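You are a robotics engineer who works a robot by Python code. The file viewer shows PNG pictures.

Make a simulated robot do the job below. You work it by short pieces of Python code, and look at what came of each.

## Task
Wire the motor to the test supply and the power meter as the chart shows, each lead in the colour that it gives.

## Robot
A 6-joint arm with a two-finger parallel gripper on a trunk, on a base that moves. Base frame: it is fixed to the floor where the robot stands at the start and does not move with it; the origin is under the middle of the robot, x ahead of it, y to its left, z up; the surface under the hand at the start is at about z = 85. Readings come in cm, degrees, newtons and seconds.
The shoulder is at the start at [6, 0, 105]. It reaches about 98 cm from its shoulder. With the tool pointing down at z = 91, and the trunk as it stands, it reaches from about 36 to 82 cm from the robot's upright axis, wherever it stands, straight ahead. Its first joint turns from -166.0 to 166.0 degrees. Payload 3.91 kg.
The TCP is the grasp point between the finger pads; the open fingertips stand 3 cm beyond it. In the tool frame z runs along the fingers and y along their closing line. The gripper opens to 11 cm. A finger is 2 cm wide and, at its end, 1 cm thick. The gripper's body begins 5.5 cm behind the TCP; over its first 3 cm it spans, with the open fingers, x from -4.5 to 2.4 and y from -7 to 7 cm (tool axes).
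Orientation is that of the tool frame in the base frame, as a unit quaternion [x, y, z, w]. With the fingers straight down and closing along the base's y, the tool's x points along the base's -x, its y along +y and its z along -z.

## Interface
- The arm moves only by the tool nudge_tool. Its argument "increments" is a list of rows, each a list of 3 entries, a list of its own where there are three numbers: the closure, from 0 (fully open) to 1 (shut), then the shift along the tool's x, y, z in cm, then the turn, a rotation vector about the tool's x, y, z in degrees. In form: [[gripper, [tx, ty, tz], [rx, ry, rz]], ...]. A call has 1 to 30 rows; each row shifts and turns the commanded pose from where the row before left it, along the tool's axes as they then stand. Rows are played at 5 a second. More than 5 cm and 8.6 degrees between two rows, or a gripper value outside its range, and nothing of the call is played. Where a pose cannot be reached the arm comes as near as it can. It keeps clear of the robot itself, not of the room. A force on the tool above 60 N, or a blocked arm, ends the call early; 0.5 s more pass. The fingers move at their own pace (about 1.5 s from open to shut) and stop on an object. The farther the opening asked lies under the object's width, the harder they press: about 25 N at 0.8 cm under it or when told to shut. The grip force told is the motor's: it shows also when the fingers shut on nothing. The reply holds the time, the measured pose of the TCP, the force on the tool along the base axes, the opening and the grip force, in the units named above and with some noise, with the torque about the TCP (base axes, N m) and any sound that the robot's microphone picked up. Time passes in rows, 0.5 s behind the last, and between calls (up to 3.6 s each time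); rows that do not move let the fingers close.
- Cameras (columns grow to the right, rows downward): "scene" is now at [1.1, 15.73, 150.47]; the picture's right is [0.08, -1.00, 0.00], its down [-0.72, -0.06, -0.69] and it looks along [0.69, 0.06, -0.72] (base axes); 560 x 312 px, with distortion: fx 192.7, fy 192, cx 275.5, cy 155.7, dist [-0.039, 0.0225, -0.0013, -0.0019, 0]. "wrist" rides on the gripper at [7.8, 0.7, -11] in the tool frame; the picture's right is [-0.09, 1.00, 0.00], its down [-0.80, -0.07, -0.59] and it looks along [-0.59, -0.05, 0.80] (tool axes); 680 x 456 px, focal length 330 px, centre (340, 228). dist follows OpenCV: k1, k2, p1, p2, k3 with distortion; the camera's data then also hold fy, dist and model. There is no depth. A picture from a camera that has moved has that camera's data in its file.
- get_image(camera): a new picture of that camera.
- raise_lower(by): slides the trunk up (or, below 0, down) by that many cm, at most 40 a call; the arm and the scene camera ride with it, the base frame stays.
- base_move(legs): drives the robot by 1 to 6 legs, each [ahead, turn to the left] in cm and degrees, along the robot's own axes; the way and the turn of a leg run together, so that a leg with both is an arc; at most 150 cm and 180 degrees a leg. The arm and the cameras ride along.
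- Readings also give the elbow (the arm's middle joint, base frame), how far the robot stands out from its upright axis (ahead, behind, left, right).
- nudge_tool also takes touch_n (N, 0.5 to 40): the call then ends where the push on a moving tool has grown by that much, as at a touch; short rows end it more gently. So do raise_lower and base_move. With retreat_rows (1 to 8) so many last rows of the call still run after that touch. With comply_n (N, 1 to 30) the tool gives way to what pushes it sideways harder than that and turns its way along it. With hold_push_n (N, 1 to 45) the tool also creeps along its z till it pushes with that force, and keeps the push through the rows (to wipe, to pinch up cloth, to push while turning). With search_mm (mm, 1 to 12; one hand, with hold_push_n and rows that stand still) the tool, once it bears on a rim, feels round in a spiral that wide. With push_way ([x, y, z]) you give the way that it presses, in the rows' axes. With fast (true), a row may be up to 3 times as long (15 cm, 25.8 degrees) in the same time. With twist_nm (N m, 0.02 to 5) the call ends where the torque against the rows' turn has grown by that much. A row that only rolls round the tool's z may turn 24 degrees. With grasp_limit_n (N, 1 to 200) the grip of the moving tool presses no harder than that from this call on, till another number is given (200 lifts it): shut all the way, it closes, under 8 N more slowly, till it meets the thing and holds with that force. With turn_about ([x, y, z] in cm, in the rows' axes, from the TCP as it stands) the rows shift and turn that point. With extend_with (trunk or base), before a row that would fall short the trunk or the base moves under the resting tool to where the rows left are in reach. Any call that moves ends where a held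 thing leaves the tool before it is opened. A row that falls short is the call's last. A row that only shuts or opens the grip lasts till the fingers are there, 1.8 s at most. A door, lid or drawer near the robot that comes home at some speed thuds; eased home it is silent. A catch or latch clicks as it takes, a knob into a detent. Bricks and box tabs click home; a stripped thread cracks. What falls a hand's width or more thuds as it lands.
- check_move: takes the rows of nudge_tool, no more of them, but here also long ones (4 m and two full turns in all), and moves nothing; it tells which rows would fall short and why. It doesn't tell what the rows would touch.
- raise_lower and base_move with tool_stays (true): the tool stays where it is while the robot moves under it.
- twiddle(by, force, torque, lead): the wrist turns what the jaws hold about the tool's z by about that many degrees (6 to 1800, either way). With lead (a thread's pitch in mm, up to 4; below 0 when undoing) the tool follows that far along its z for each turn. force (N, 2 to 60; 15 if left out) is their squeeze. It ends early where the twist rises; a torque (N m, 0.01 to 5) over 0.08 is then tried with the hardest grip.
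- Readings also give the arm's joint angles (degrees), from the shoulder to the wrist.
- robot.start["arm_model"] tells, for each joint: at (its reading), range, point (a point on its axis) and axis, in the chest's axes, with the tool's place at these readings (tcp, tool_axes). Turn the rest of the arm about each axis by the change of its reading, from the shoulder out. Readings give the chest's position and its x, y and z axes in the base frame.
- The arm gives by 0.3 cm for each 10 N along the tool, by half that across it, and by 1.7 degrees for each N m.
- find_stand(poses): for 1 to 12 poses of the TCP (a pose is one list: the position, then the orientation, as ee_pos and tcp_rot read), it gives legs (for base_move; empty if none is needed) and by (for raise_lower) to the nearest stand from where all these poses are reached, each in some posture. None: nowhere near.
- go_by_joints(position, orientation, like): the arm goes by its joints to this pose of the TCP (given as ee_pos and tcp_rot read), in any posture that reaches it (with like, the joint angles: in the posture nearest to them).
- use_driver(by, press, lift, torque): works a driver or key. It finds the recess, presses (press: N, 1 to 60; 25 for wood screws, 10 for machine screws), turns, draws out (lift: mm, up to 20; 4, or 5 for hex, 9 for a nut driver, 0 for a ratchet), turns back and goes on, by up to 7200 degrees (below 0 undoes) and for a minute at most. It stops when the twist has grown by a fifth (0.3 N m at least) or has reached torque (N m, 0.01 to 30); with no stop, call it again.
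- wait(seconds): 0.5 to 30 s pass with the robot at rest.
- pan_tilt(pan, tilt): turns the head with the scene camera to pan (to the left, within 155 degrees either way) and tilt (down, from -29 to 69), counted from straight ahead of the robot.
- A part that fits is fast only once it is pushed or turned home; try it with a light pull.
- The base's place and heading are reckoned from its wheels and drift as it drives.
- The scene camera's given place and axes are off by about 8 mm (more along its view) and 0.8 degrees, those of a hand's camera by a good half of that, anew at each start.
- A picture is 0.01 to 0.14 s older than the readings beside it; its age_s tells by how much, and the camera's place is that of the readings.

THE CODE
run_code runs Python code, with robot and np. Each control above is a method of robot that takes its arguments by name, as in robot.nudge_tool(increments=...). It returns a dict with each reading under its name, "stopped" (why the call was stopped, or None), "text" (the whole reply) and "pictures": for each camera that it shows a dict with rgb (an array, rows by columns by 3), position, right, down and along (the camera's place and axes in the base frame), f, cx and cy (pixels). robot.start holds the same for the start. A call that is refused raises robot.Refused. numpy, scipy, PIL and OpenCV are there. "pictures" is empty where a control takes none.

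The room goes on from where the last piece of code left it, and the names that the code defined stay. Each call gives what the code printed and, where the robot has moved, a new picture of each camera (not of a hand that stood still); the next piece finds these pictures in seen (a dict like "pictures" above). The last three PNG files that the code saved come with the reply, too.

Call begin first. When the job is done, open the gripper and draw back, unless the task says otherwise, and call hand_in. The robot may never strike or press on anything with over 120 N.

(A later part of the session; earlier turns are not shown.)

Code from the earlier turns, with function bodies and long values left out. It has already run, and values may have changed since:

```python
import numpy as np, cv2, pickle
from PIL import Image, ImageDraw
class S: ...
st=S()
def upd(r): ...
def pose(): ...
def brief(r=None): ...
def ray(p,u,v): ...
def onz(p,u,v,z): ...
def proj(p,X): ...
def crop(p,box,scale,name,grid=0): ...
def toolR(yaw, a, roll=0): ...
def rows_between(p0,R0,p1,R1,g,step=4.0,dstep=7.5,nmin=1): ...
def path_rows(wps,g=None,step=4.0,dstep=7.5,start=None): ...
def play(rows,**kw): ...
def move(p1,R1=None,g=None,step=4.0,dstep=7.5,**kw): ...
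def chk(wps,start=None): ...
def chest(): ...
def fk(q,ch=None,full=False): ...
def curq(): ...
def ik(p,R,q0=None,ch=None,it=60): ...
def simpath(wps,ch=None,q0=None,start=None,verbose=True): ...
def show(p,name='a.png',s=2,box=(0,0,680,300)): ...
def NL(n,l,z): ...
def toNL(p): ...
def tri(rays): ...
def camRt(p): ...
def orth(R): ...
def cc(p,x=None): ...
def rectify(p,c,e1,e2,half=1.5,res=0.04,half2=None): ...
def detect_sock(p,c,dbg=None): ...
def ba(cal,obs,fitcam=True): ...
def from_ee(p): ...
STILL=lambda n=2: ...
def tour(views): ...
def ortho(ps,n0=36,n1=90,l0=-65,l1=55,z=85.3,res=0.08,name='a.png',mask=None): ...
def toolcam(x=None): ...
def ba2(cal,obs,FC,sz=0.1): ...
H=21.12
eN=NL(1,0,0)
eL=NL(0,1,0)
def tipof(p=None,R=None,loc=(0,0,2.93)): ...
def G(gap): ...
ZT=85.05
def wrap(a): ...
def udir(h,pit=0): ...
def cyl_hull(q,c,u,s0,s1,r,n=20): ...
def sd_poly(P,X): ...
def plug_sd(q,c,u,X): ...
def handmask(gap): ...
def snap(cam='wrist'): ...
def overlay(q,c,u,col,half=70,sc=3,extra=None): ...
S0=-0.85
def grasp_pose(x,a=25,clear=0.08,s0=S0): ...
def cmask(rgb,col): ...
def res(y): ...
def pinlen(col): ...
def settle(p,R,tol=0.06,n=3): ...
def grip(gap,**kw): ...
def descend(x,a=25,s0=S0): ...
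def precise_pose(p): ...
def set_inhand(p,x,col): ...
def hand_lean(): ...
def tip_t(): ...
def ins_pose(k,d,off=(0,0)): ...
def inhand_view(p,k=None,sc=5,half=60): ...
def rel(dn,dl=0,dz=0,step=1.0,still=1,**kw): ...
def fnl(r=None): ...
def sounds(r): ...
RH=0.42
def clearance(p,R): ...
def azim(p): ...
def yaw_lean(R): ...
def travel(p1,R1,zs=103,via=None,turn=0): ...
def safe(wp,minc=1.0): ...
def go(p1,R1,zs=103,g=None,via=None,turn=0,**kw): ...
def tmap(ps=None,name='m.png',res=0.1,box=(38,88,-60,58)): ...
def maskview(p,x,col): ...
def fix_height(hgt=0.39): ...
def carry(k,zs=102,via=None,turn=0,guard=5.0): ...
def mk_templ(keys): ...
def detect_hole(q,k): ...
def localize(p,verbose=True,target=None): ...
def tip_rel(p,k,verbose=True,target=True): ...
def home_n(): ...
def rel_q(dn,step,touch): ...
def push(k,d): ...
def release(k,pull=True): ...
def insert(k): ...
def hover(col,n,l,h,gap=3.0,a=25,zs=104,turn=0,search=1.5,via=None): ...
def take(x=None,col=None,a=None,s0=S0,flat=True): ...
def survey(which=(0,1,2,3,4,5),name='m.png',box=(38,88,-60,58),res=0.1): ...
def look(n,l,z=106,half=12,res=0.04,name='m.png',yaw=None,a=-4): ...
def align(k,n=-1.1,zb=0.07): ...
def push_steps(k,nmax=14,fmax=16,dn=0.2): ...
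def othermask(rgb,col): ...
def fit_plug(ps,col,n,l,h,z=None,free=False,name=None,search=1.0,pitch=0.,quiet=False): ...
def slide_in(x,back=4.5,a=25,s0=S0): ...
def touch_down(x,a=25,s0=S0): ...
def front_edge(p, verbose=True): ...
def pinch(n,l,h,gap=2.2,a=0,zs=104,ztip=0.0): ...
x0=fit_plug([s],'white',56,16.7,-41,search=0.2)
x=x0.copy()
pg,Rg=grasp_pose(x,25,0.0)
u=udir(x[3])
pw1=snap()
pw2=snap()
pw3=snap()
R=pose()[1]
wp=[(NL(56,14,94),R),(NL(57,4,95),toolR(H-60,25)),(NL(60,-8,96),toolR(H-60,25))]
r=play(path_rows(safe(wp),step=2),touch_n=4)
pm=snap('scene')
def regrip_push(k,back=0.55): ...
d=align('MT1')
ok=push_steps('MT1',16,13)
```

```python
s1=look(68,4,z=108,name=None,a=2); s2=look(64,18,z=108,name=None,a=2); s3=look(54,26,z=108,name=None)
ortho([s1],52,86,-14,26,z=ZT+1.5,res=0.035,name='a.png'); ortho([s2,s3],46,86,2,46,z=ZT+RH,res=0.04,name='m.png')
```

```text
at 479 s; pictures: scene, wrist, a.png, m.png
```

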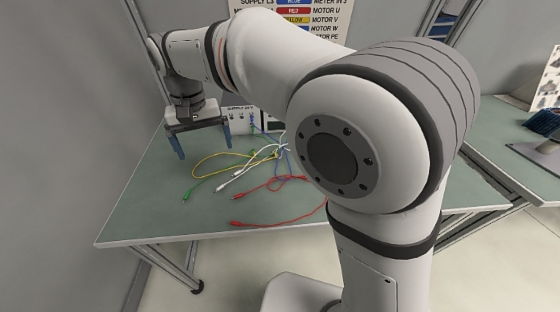

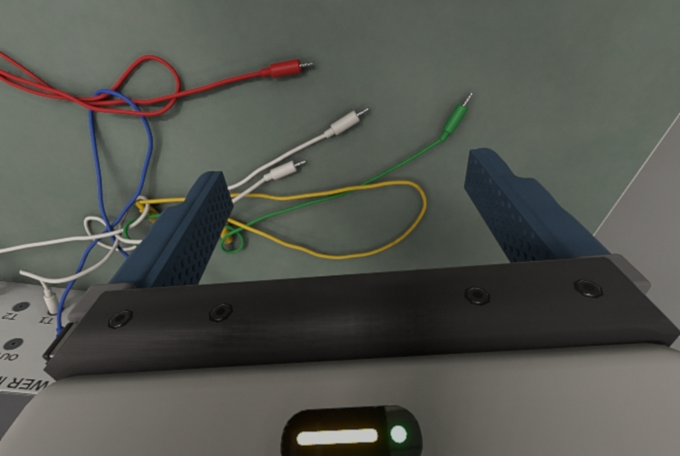

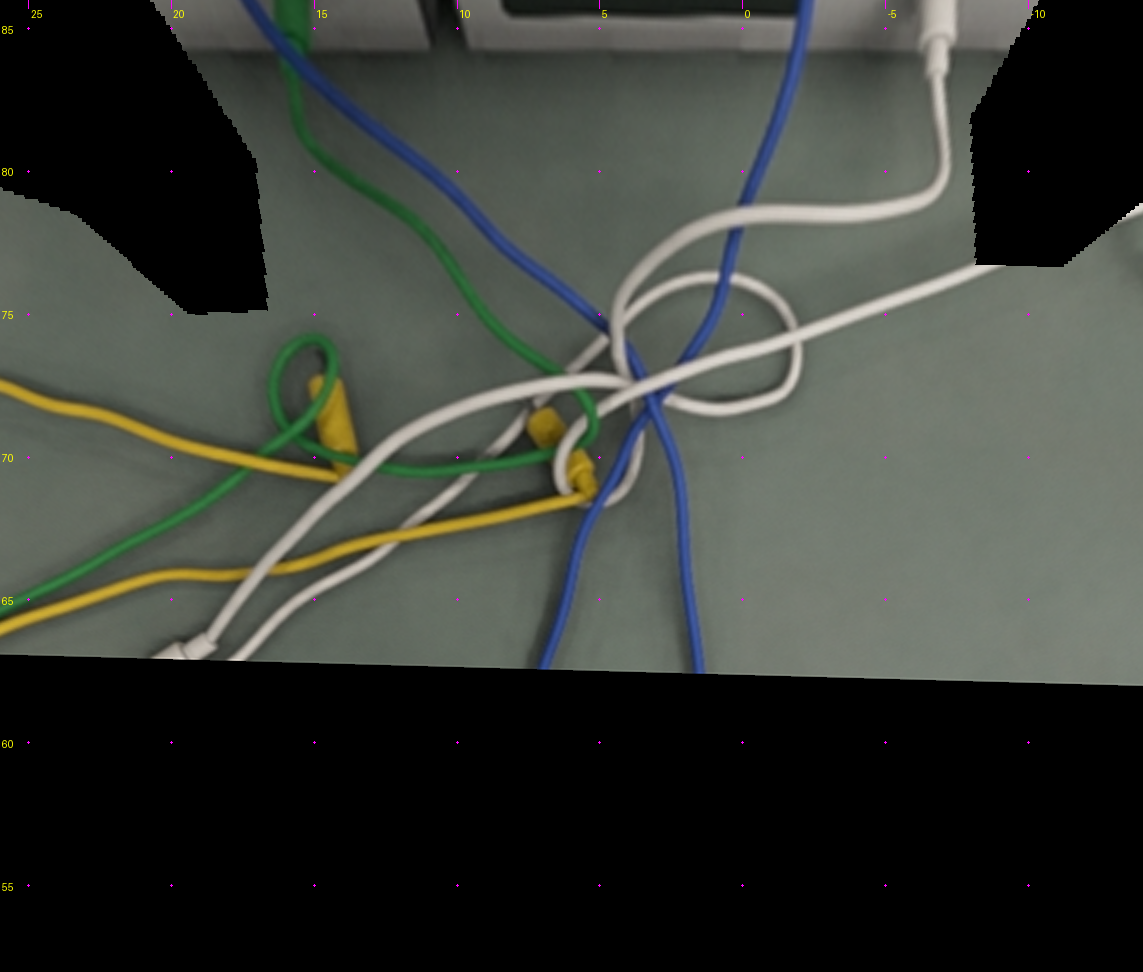

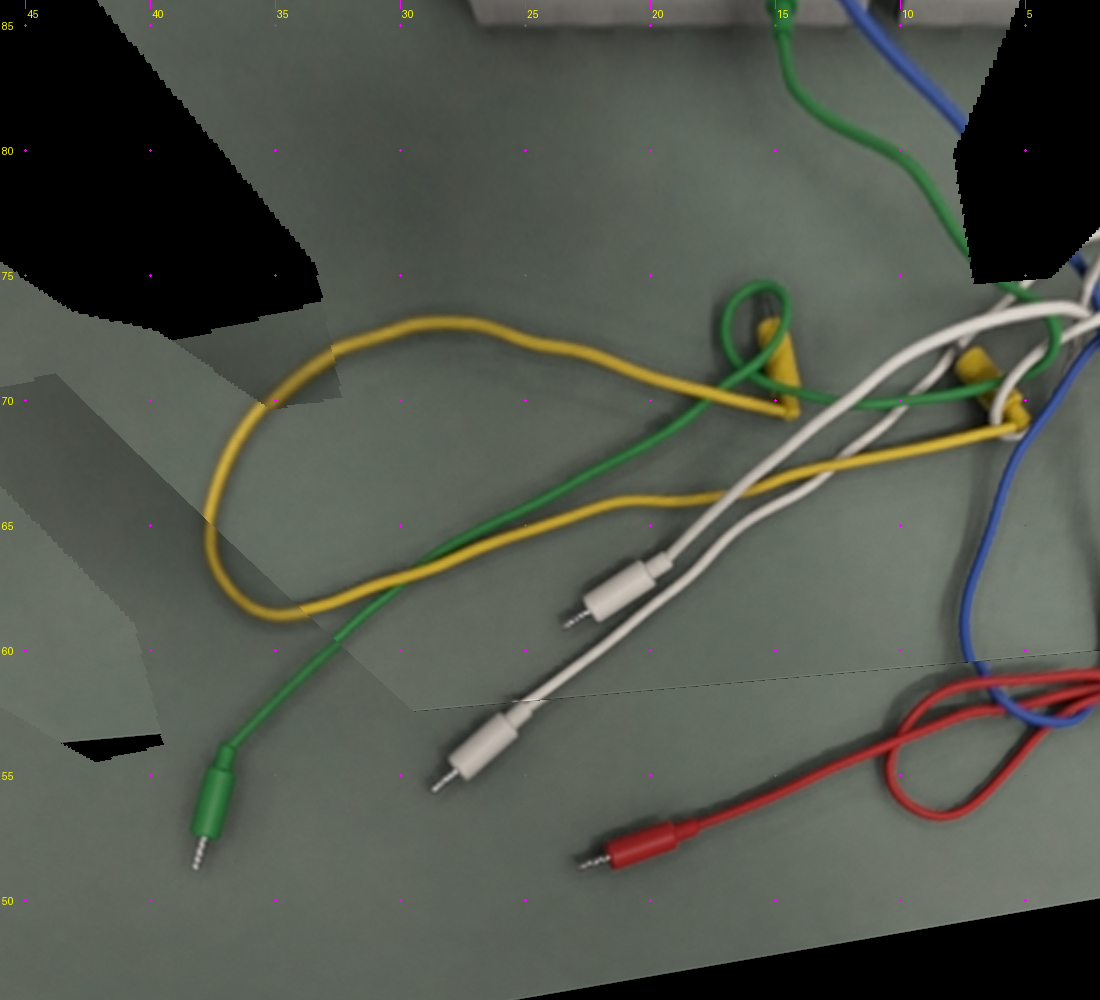

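```python
upd(robot.pan_tilt(pan=25,tilt=45))
s=pinch(62.2,36.5,-45,gap=2.2)
pic0=snap('scene')
r=rel(0,0,1.5); r=rel(-2,10,1,step=0.5,touch_n=2.5); print(fnl(),toNL(tipof()))
pic1=snap('scene')
Image.fromarray(np.vstack([np.array(crop(p,(190,110,400,220),5,'a.png')) for p in (pic0,pic1)])).save('a.png')
```

```text
touch [62.46 36.12 85.4 ]
gap 0.01
[ 0.6  0.3 -0.6] [60.468 46.348 88.17 ]
at 494 s; pictures: scene, wrist, a.png
```

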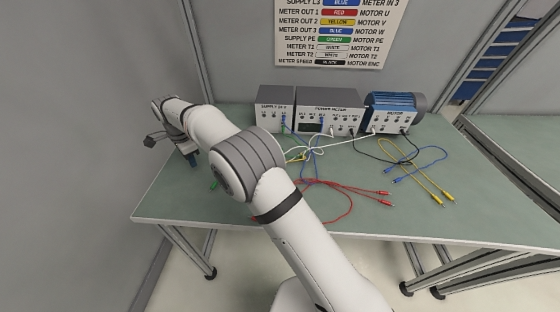

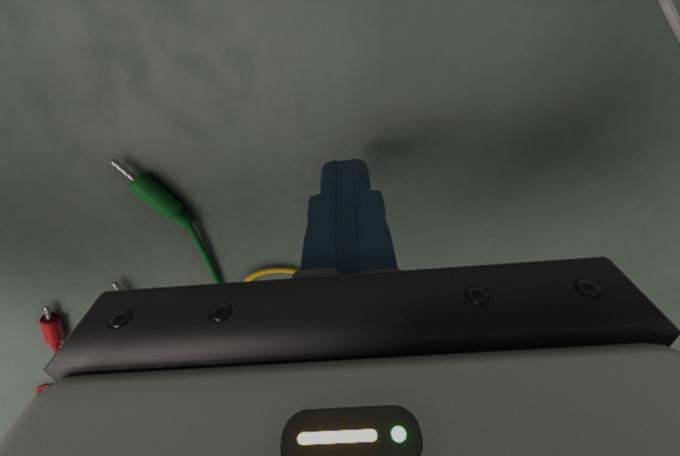

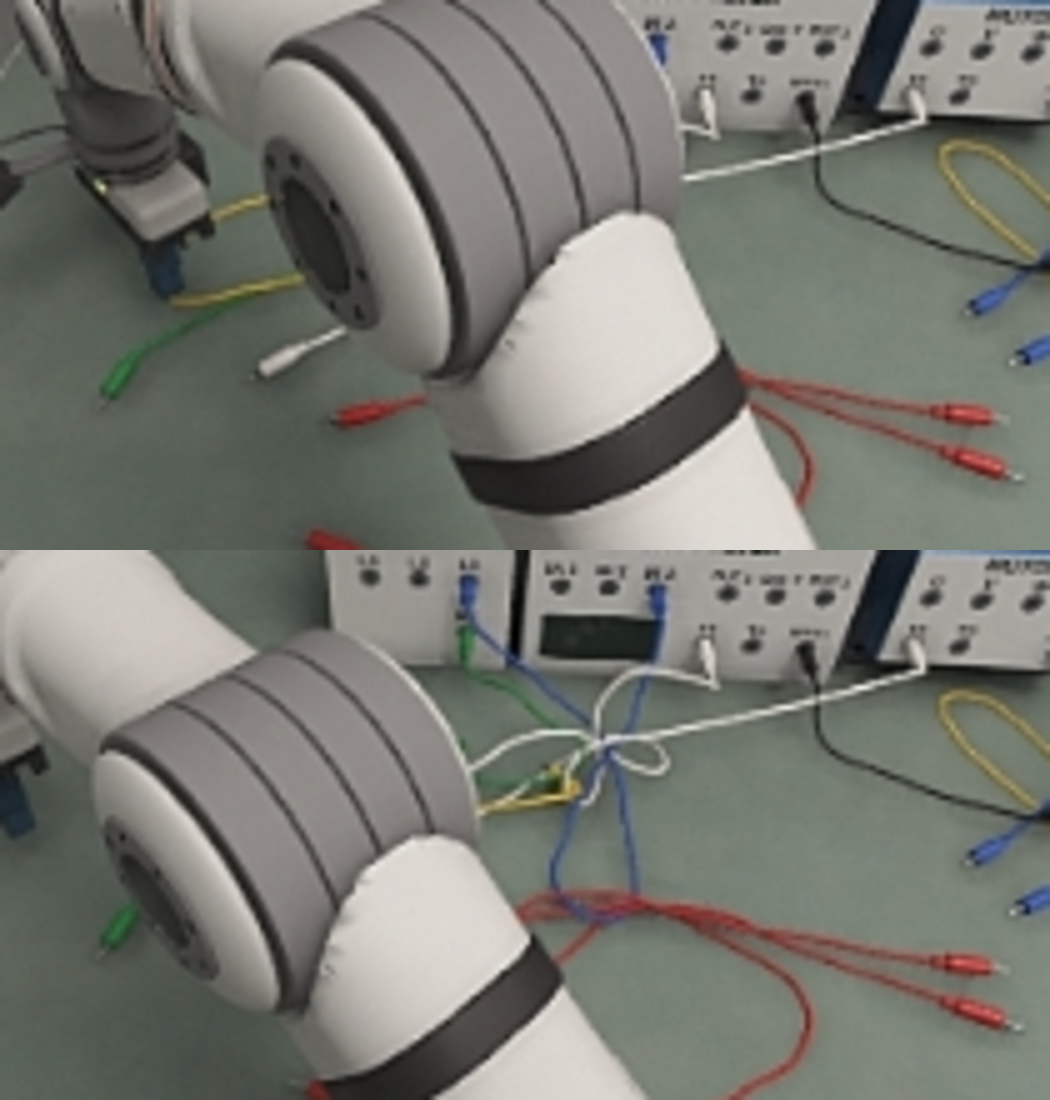

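```python
def find_cable(p,col,n,l,z=None,r=1.3):
    q=cc(p); z=ZT+0.15 if z is None else z
    a=np.arange(-3,3.01,0.05); A,B=np.meshgrid(a,a); X=NL(n,l,z)+A[...,None]*eN+B[...,None]*eL
    uv=proj(q,X.reshape(-1,3)).reshape(A.shape+(2,)).astype(np.float32); m=cv2.remap(cmask(p['rgb'],col).astype(np.float32)*handmask(p['gap']),uv[...,0],uv[...,1],cv2.INTER_LINEAR)>0.55
    P=np.c_[A[m],B[m]]; c=P[np.linalg.norm(P,axis=1).argmin()]
    for i in range(3): Q=P[np.linalg.norm(P-c,axis=1)<r]; c=Q.mean(0)
    w,v=np.linalg.eigh(np.cov(Q.T)); h=np.degrees(np.arctan2(v[1,1],v[0,1])); print('cable',(c+[n,l]).round(2),'dir %.0f'%h,'sd',np.sqrt(w).round(2))
    return c[0]+n,c[1]+l,h
rel(0,0,6); s=look(62,34,half=8)
n,l,h=find_cable(s,'yellow',62.2,36.5); h=h if abs(wrap(h-40))<90 else h+180
s=pinch(n,l,wrap(h),gap=2.2)
```

```text
cable [62.25 36.42] dir 51 sd [0.15 0.75]
touch [62.17 36.48 85.07]
gap 0.26
at 507 s; pictures: scene, wrist, m.png
```

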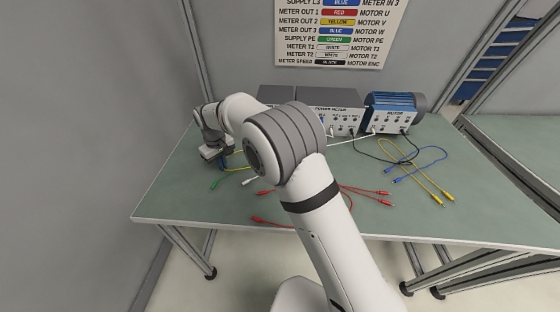

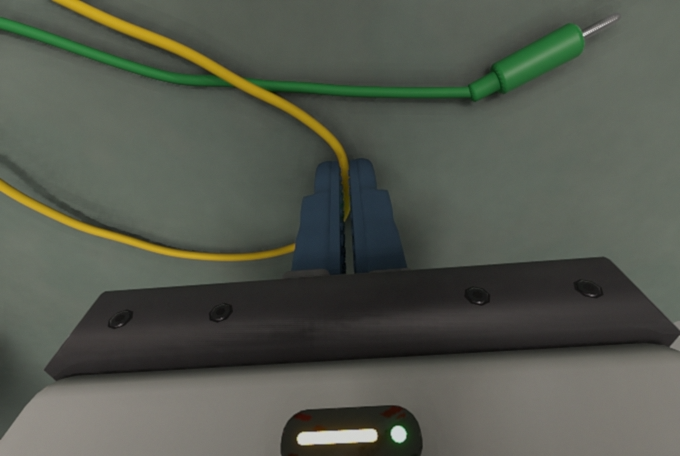

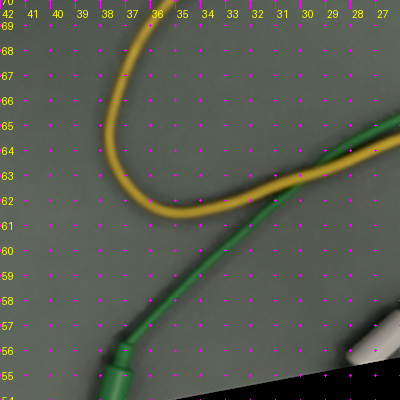

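```python
r=rel(0,0,1.5); r=rel(-3,10,1,step=0.5,touch_n=2.5); upd(robot.wait(seconds=1)); print(fnl(),toNL(tipof()),st.r['finger_gap'])
pic1=snap('scene'); crop(pic1,(190,110,400,220),5,'a.png')
```

```text
[ 0.2 -0.4  0.1] [59.374 46.359 87.57 ] 0.26
at 514 s; pictures: scene, wrist, a.png
```

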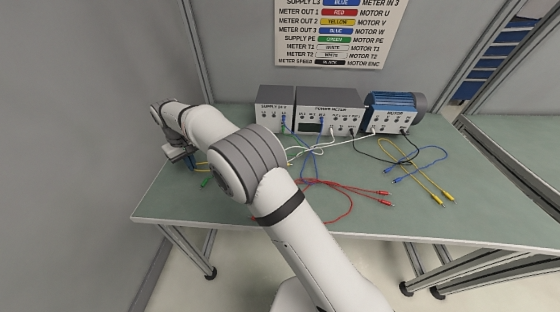

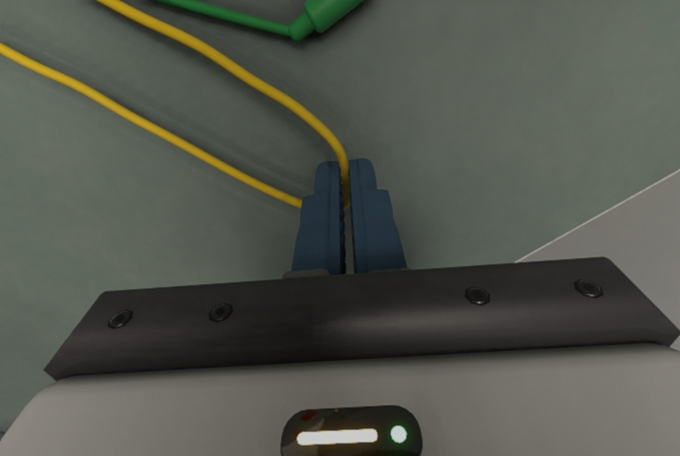

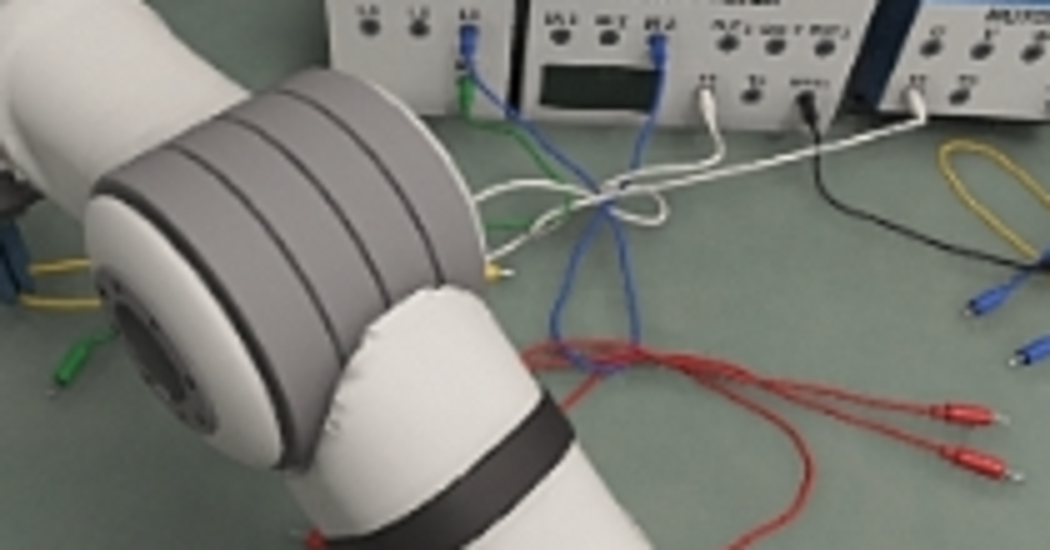

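```python
R=toolR(H+75,18); pt=NL(57,57,87.0)
wp=[(pt-R[:,2]*2.93,R)]; r=play(path_rows(safe(wp),step=0.5,dstep=2),touch_n=2.5); print(fnl(),toNL(tipof()))
rel(0,0,-1.0); grip(2.0); rel(0,-1,7,step=2)
s1=look(60,38,z=106,name=None,a=0); s2=look(63,18,z=108,name=None,a=2)
ortho([s1,s2],46,86,-4,60,z=ZT+RH,res=0.05,name='m.png')
```

```text
[-0.2 -0.  -1. ] [56.94  57.051 87.045]
at 526 s; pictures: scene, wrist, m.png
```

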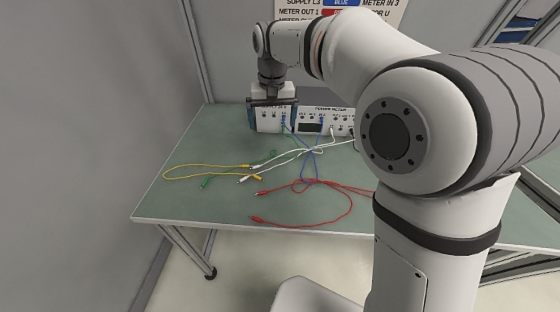

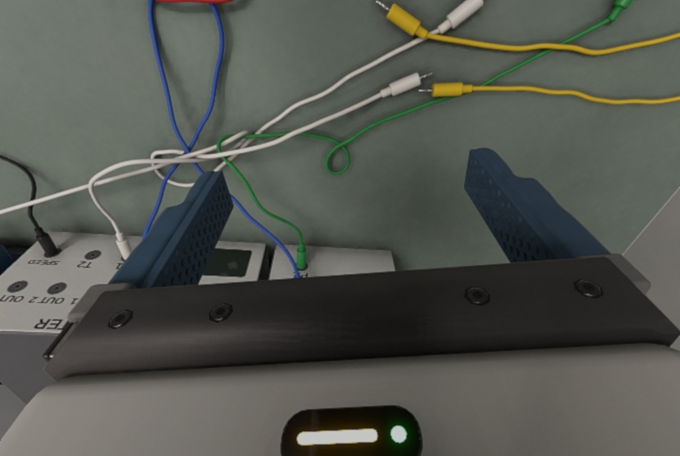

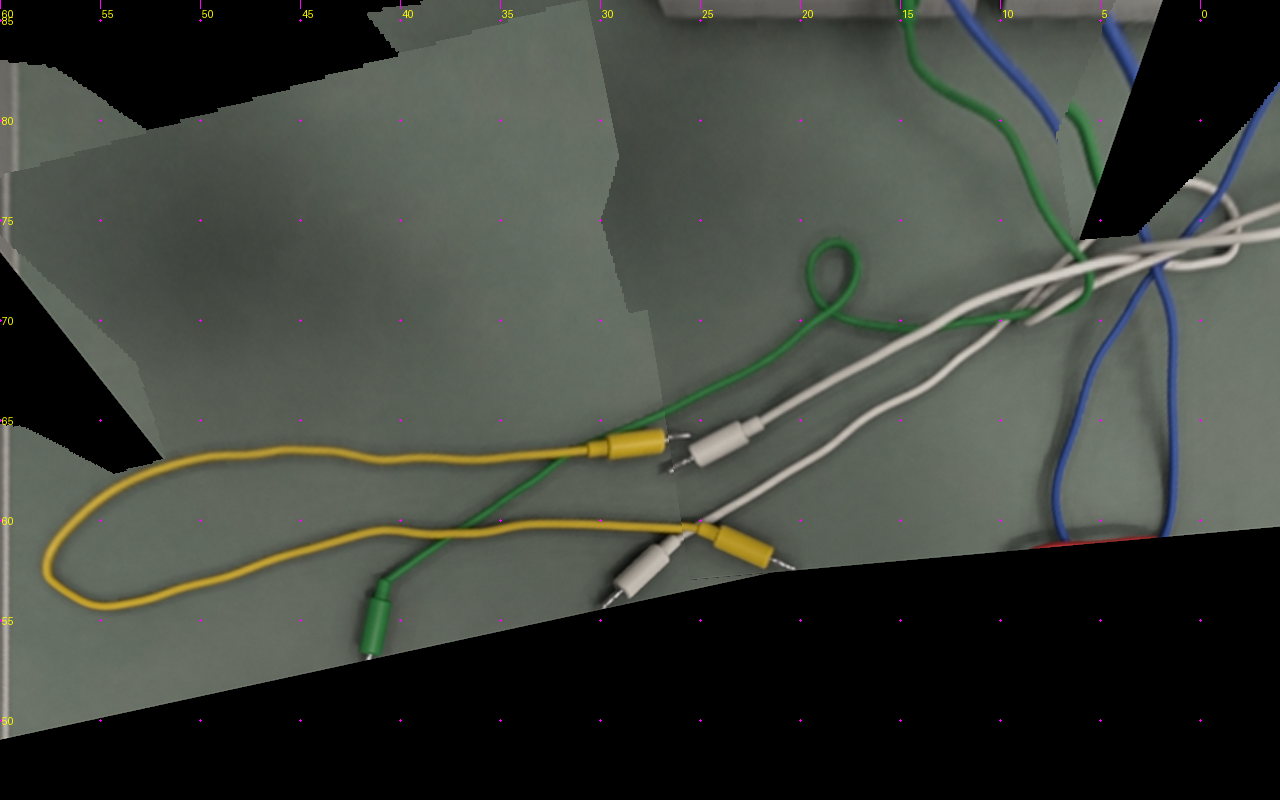

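```python
def shift_cable(p,col,n,l,path,hpref=None,gap=2.2,guard=3.0):
    n,l,h=find_cable(p,col,n,l); hp=wrap(azim(NL(n,l,0))-H) if hpref is None else hpref
    h=wrap(h if abs(wrap(h-hp))<90 else h+180); pinch(n,l,h,gap=gap)
    if not 0.15<st.r['finger_gap']<0.5: print('no cable in the jaws'); return False
    R=pose()[1]; wp=[]
    for w in path:
        if len(w)>3: R=toolR(H+w[3],0)
        wp.append((NL(w[0],w[1],ZT+w[2])-R[:,2]*2.93,R))
    r=play(path_rows(safe(wp),step=1.0,dstep=5),touch_n=guard)
    if r['stopped']: return False
    grip(1.8); rel(0,0,7,step=2); return True
ok=shift_cable(s1,'yellow',63.1,35.5,[(63.1,35.5,7),(79,33,7),(80,34,1.5),(80,39,0.4)],hpref=90)
if ok: ok=shift_cable(s1,'yellow',59.8,30.3,[(59.8,30.3,7),(72,33,7),(73,34,1.5),(73,39,0.4)],hpref=90)
s1=look(64,36,z=108,name=None,a=2); s2=look(56,24,z=106,name=None,a=0)
ortho([s1,s2],46,86,0,60,z=ZT+RH,res=0.05,name='m.png')
```

```text
cable [63.17 35.48] dir 95 sd [0.13 0.75]
touch [63.16 35.58 85.43]
gap 0.28
ok False err 0.1138 margin [103.  36.  -6. 164.   8. 108.] min|j5| 63 end [-55.  82.  -4.   0. 102. -61.]
Traceback (most recent call last):
  File "code61", line 13, in <module>
    ok=shift_cable(s1,'yellow',63.1,35.5,[(63.1,35.5,7),(79,33,7),(80,34,1.5),(80,39,0.4)],hpref=90)
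  File "code61", line 10, in shift_cable
    r=play(path_rows(safe(wp),step=1.0,dstep=5),touch_n=guard)
                     ~~~~^^^^
  File "code27", line 29, in safe
    assert ok and c>=minc
           ^^^^^^^^^^^^^^
AssertionError
at 536 s; pictures: scene, wrist
```

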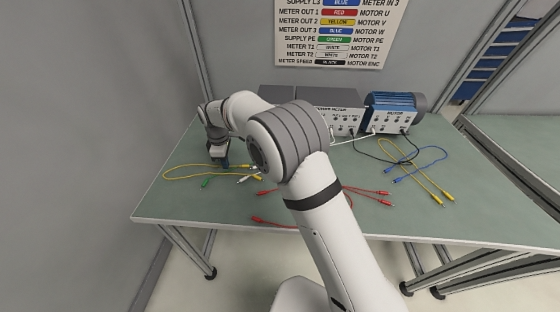

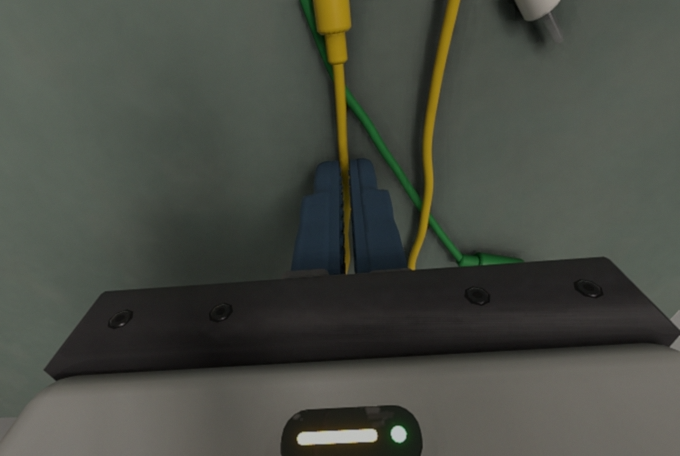

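```python
def drag(path,guard=3.0):
    R=pose()[1]; wp=[]
    for w in path:
        if len(w)>3: R=toolR(H+w[3],w[4] if len(w)>4 else 0)
        wp.append((NL(w[0],w[1],ZT+w[2])-R[:,2]*2.93,R))
    r=play(path_rows(safe(wp),step=1.0,dstep=5),touch_n=guard)
    if r['stopped']: return False
    grip(1.8); rel(-2,-2,7,step=2); return True
ok=drag([(63.1,35.5,7),(75,29,7,80,10),(76,29,1.5),(76,33,0.6)])
if ok:
    n,l,h=find_cable(s1,'yellow',59.8,30.3); s=look(58,30,name=None); n,l,h=find_cable(s,'yellow',n,l); h=wrap(h if abs(wrap(h-90))<90 else h+180); pinch(n,l,h)
    if 0.15<st.r['finger_gap']<0.5: drag([(n,l,7),(70,33,7,85,10),(70.5,34,1.5),(70.5,38,0.6)])
s1=look(62,32,z=107,name=None,a=2); s2=look(54,24,z=106,name=None,a=0)
ortho([s1,s2],46,86,0,60,z=ZT+RH,res=0.05,name='m.png')
```

```text
cable [59.85 30.34] dir 88 sd [0.14 0.75]
cable [60.73 30.11] dir 78 sd [0.14 0.75]
touch [60.71 29.94 85.13]
gap 0.31
at 581 s; pictures: scene, wrist, m.png
```

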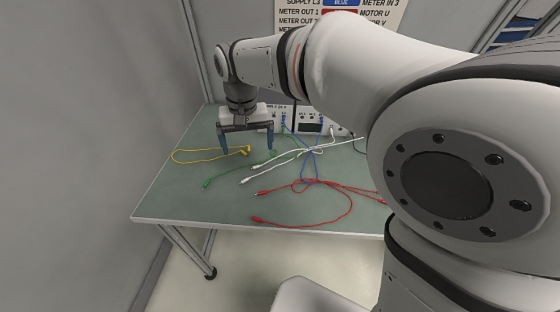

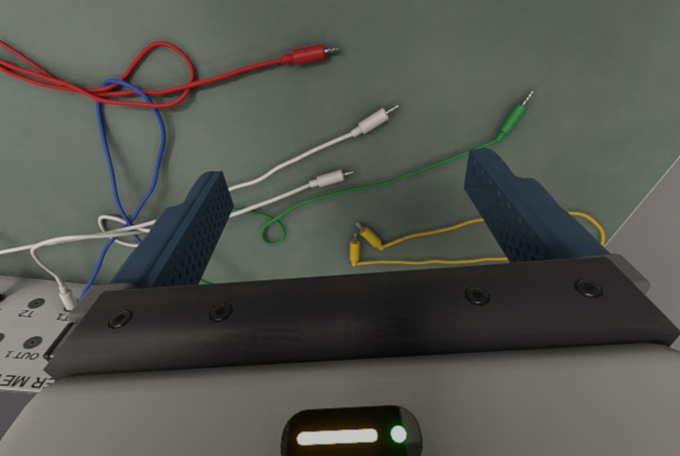

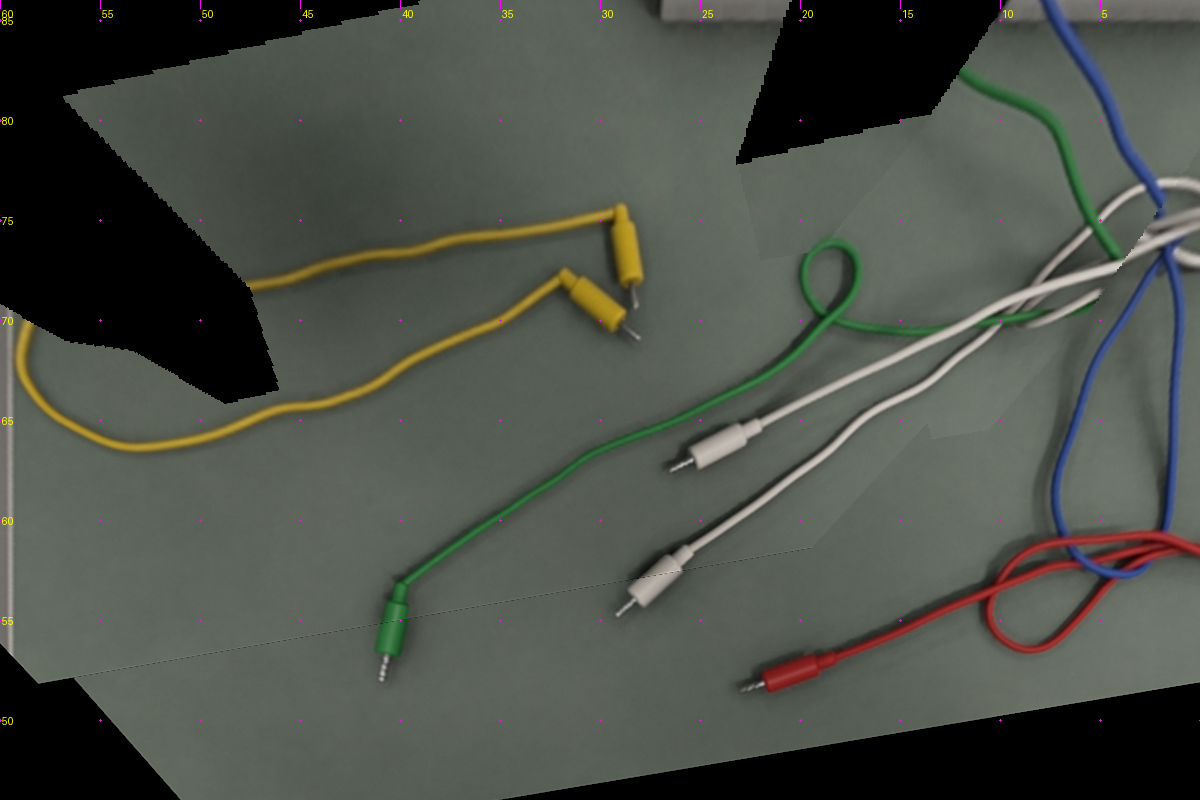

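```python
x0=fit_plug([s2],'white',63.7,24.1,116,search=0.3); fit_plug([s1,s2],'white',63.7,24.1,116,search=0.3,free=True)
x=hover('white',*x0[[0,1,3]],gap=1.9,search=0.3)
```

```text
plug n,l,z,h,pitch [ 63.8   24.09  85.47 117.67   0.  ] rms 0.143
plug n,l,z,h,pitch [ 63.66  24.09  85.69 118.2    1.33] rms 0.143
clear at grasp 7.1
plug n,l,z,h,pitch [ 63.46  24.19  85.47 117.45  -0.  ] rms 0.110
plug n,l,z,h,pitch [ 63.34  24.25  85.47 117.46  -0.  ] rms 0.109
plug n,l,z,h,pitch [ 63.27  24.44  85.2  117.44   1.22] rms 0.135
at 586 s; pictures: scene, wrist, a.png
```

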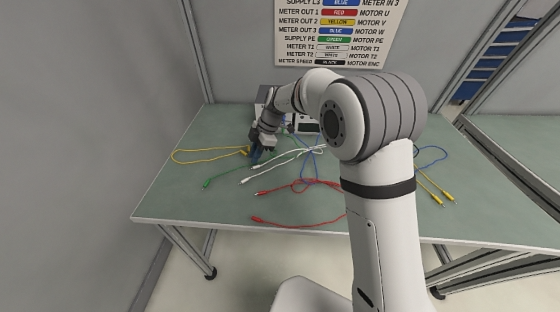

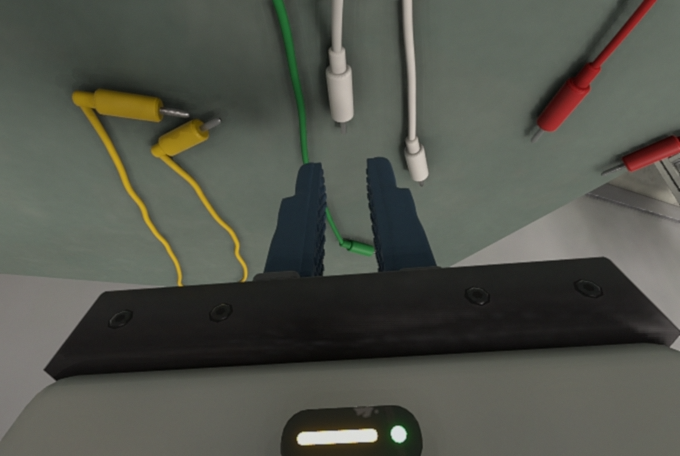

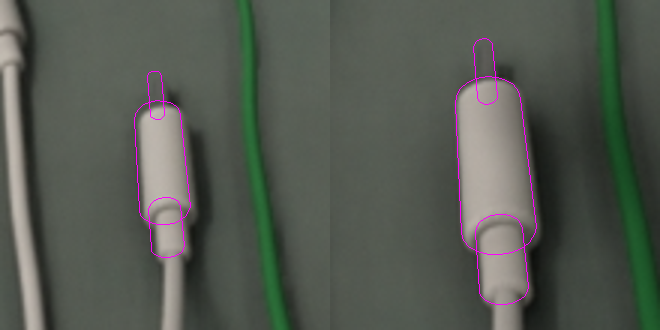

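```python
grip(1.7)
def take2(x=None,s0=S0,lift=2.5):
    x=st.x if x is None else x
    descend(x,st.a,s0); rel(0,0,0.05,still=1); pa_=snap()
    r=grip(0); pb_=snap(); print('gap',r['finger_gap'],'gf',r['gripper_force'],fnl())
    set_inhand(pa_,x,st.col); fix_height(); ok=0.98<r['finger_gap']<1.2
    if ok: rel(0,0,lift)
    pc_=snap(); st.c=st.c+front_edge(pc_)*st.u; st.tk=[pa_,pb_,pc_]
    print('finger lead over handle front %.2f'%((np.array([-0.93,0,2.93])-st.c)@st.u-1.31))
    Image.fromarray(np.hstack([inhand_view(p,None,3,45) for p in st.tk])).save('t.png'); return ok
if take2():
    wp=[(NL(63,21,95),toolR(H+110,25)),(NL(62,12,97),toolR(H+65,25)),(NL(62,2,97),toolR(H+30,25)),(NL(65,-10,97),toolR(H,25))]
    r=play(path_rows(safe(wp),step=2),touch_n=3.5); print(fnl())
    if not r['stopped']: carry('MT2',zs=97,guard=3.5)
```

```text
touch corner z 85.07 err tool [-0.17 -0.18  0.06] F [-0.8, -0.4, 1.8]
gap 1.03 gf 25.2 [-0.5  0.3  1. ]
in hand c [0.157 0.    2.938] lean 25.2
c -> [0.21  0.    2.838]
front edge shift -0.28
finger lead over handle front 0.04
[ 0.6  1.2 -0.5]
carry F [-0.5  0.1 -0.3] gap 1.03 {}
1 marks T rms 0.01 tip-socket [-1.52 -0.1  -0.26] yaw 0.1 pitch 0.2
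F [-0.1 -0.   0.1]
at 622 s; pictures: scene, wrist, t.png, a.png
```

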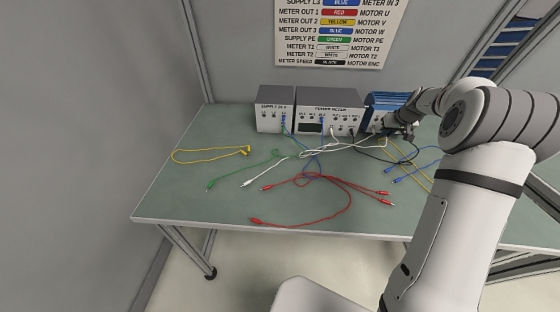

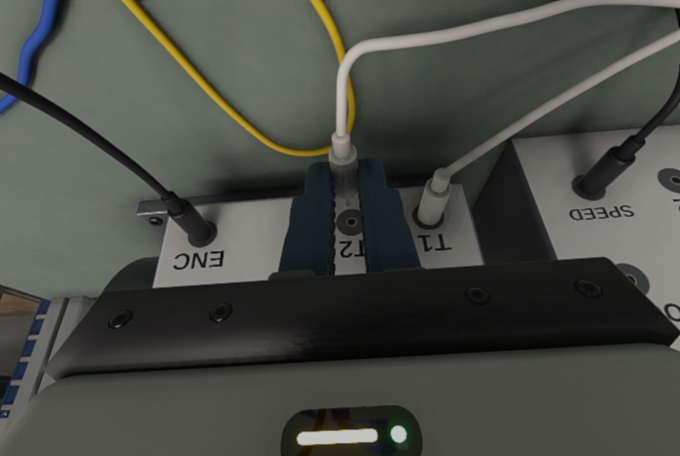

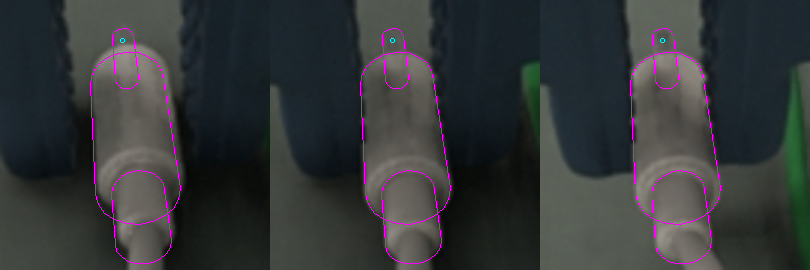

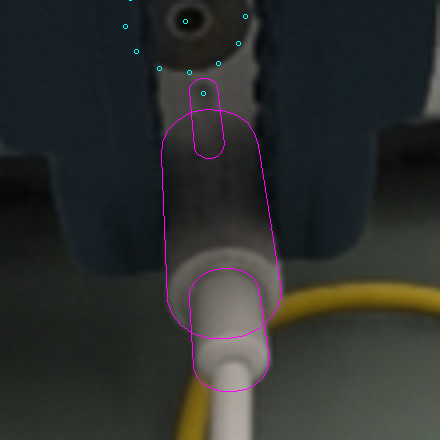

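```python
def insert(k,zb=0.07):
    d=align(k,zb=zb); rel(-0.4-d[0],step=0.2,still=1)
    lead=(np.array([-0.93,0,2.93])-st.c)@st.u-1.31
    ok=push_steps(k,16,14)
    if lead>-0.1 and tip_rel(snap(),k,False,False)[0]>0.6: ok=regrip_push(k) or ok
    if ok: release(k)
    else: print('NOT seated')
    return ok
if insert('MT2',0.1):
    s1=look(66,0,z=108,name=None,a=2); s2=look(58,20,z=106,name=None,a=0)
    ortho([s1,s2],46,86,-20,44,z=ZT+RH,res=0.05,name='m.png')
```

```text
aligned [-1.12 -0.04  0.08]
-0.02:-2 0.03:-3 0.35:-2 0.47:-6 0.70:-7 0.64:-11 0.89:-9*snap 0.86:-14 0.93:-17 | end [ 0.93  0.08 -0.01] [-16.8   2.6   0.5]
regrip gap 1.06 [-0.2  0.8  0. ]
0.87:-4 0.94:-6 0.95:-9 0.84:-10 0.95:-16 | end [0.95 0.09 0.03] [-15.8  -1.6   0.5]
 pull [0.96 0.03 0.03] [ 2.7  0.2 -0. ]
 rest [-2.8  0.3  0.2]
at 650 s; pictures: scene, wrist, a.png, m.png
```

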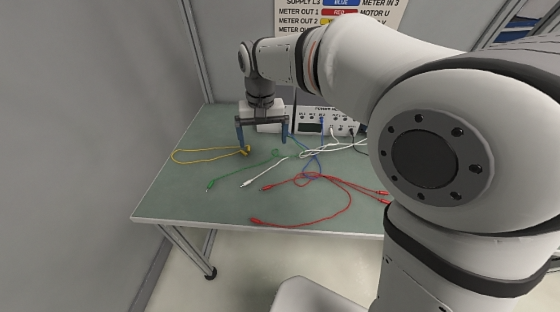

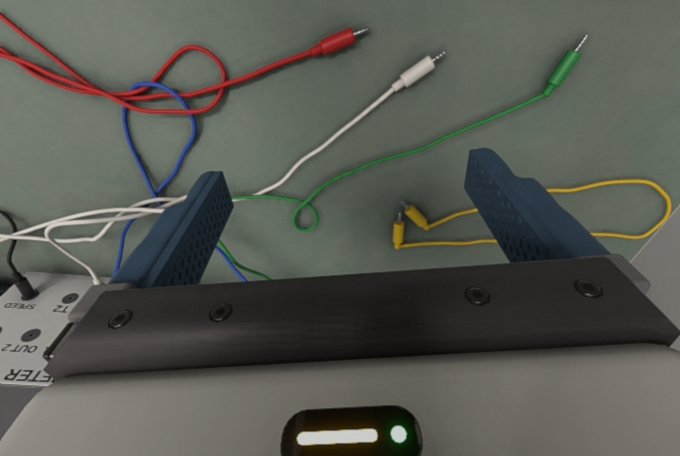

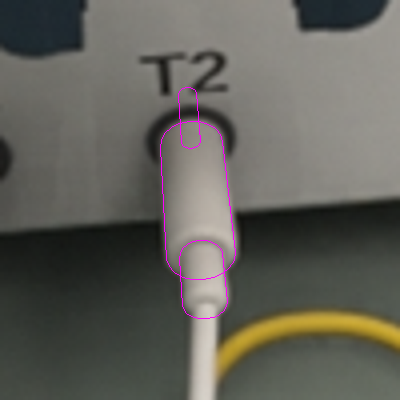

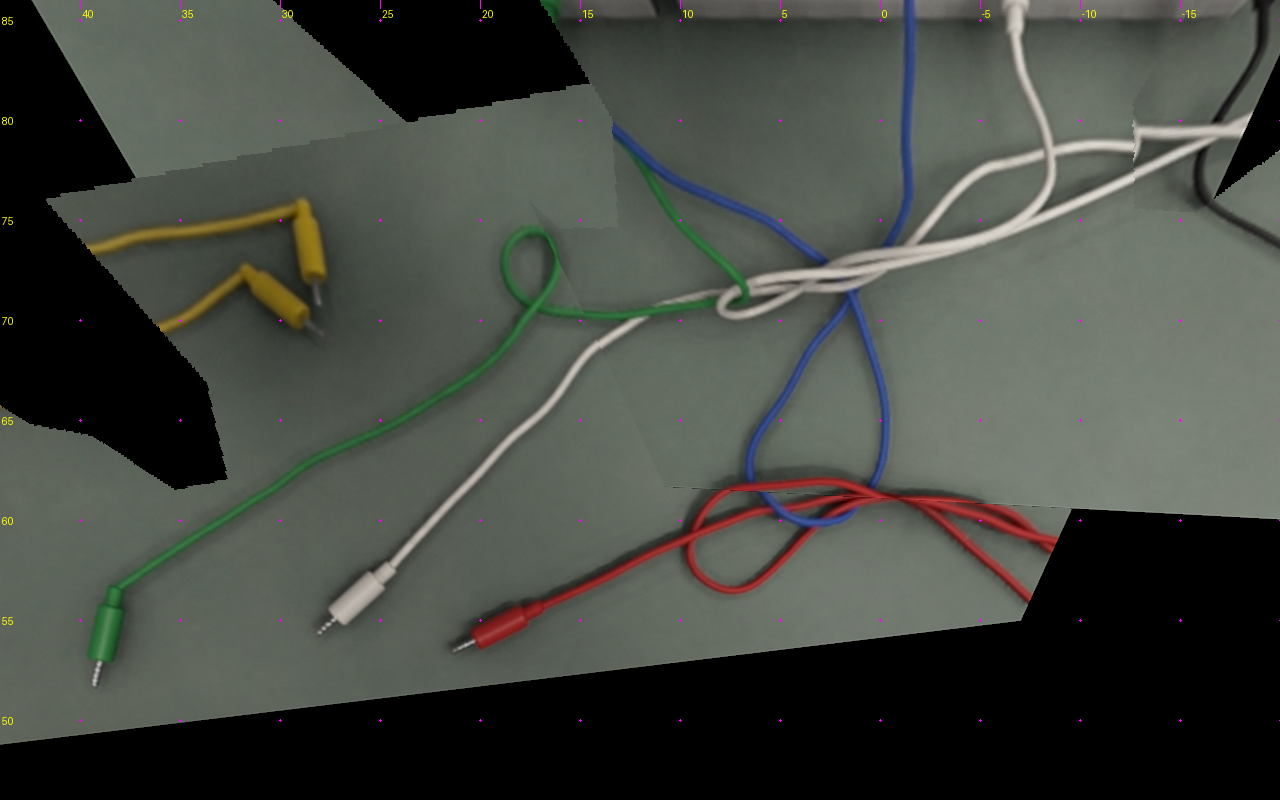

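```python
def carry(k,zs=102,via=None,turn=0,guard=4.0,d0=5.0):
    pi,Ri=ins_pose(k,d0); wp=travel(pi,Ri,zs,via,turn); safe(wp)
    r=play(path_rows(wp,step=2.0,dstep=7),touch_n=guard); print('carry F',fnl(),'gap',r['finger_gap'],sounds(r))
    if r['stopped']: return False
    pi,Ri=ins_pose(k,1.5); play(path_rows([(pi,Ri)],step=1.2)+STILL(2)); p=snap(); st.d=tip_rel(p,k); print('F',fnl())
    Image.fromarray(inhand_view(p,k,4,55)).save('a.png'); return True
x0=fit_plug([s2],'white',56.1,26.2,130,search=0.3)
x=hover('white',*x0[[0,1,3]],gap=2.6,search=0.3); Image.open('a.png').save('b.png')
if take2(s0=-1.05):
    wp=[(NL(54,20,93),toolR(H+130,25)),(NL(52,10,93.5),toolR(H+100,25)),(NL(54,0,94),toolR(H+60,25)),(NL(60,-8,95),toolR(H+20,25))]
    r=play(path_rows(safe(wp),step=2),touch_n=3.5); print(fnl())
    if not r['stopped']: carry('mT2',zs=98.5,guard=3.5,d0=2.2)
```

```text
plug n,l,z,h,pitch [ 56.05  26.22  85.47 132.37  -0.  ] rms 0.158
clear at grasp 7.1
plug n,l,z,h,pitch [ 55.72  26.31  85.47 133.14  -0.  ] rms 0.136
plug n,l,z,h,pitch [ 55.59  26.38  85.47 133.25  -0.  ] rms 0.143
plug n,l,z,h,pitch [ 55.28  26.75  84.87 133.2    3.87] rms 0.139
touch corner z 85.07 err tool [ 0.05 -0.04 -0.05] F [-0.3, 1.2, 0.5]
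gap 1.03 gf 25.2 [ 0.1 -0.1  0.8]
in hand c [-0.251  0.     3.131] lean 25.0
c -> [-0.191  0.     3.022]
front edge shift -0.04
finger lead over handle front -0.64
[-0.1 -0.1  0.2]
carry F [-0.3  0.2  0.1] gap 1.04 {}
1 marks T rms 0.00 tip-socket [-1.64 -0.06  0.05] yaw 0.1 pitch -0.1
F [0.1 0.  0.1]
at 691 s; pictures: scene, wrist, b.png, t.png, a.png
```

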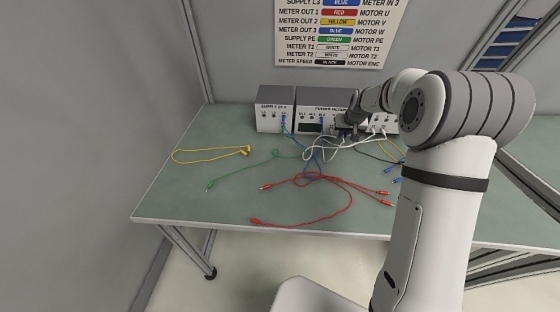

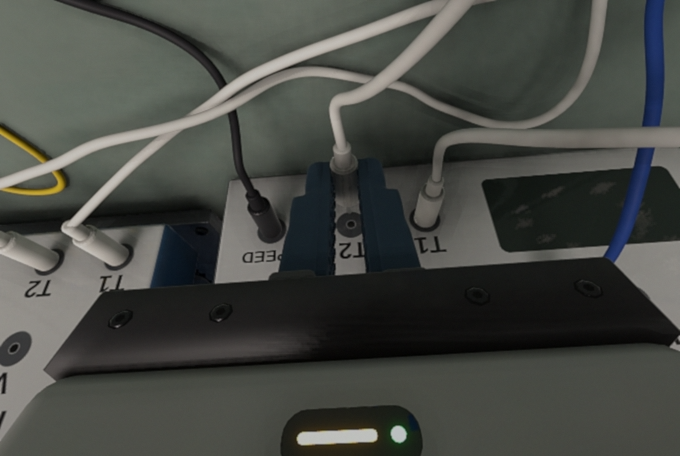

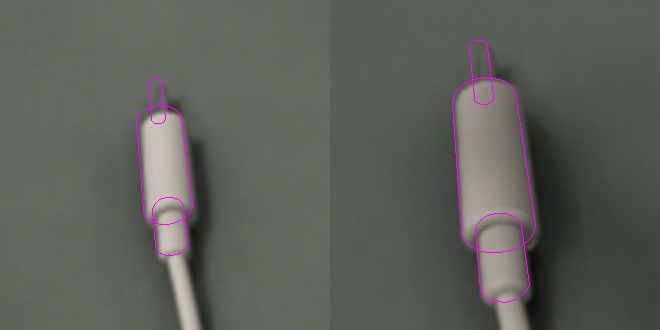

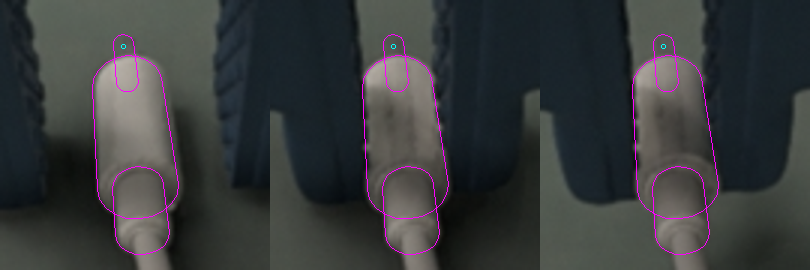

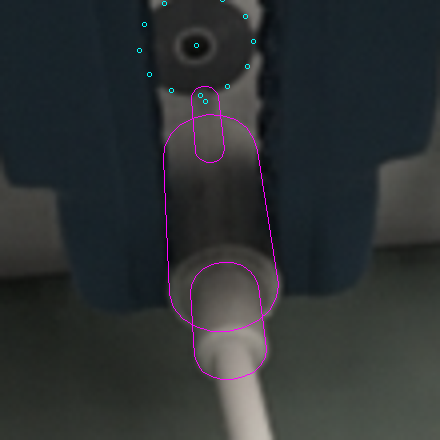

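```python
if insert('mT2'): survey((3,2,1,0,5,4),res=0.08)
```

```text
aligned [-1.1  -0.03  0.08]
-0.08:0 0.19:0 0.08:-2 0.32:-4 0.40:-2 0.57:-6 0.69:-9 0.89:-11 1.07:-8*snap 1.18:-13 1.15:-20 | end [ 1.15 -0.01  0.12] [-19.5   0.7  -0.9]
 pull [ 1.15 -0.02  0.1 ] [ 4.2 -0.2 -1. ]
 rest [-1.   0.2  0.3]
at 722 s; pictures: scene, wrist, a.png, m.png
```

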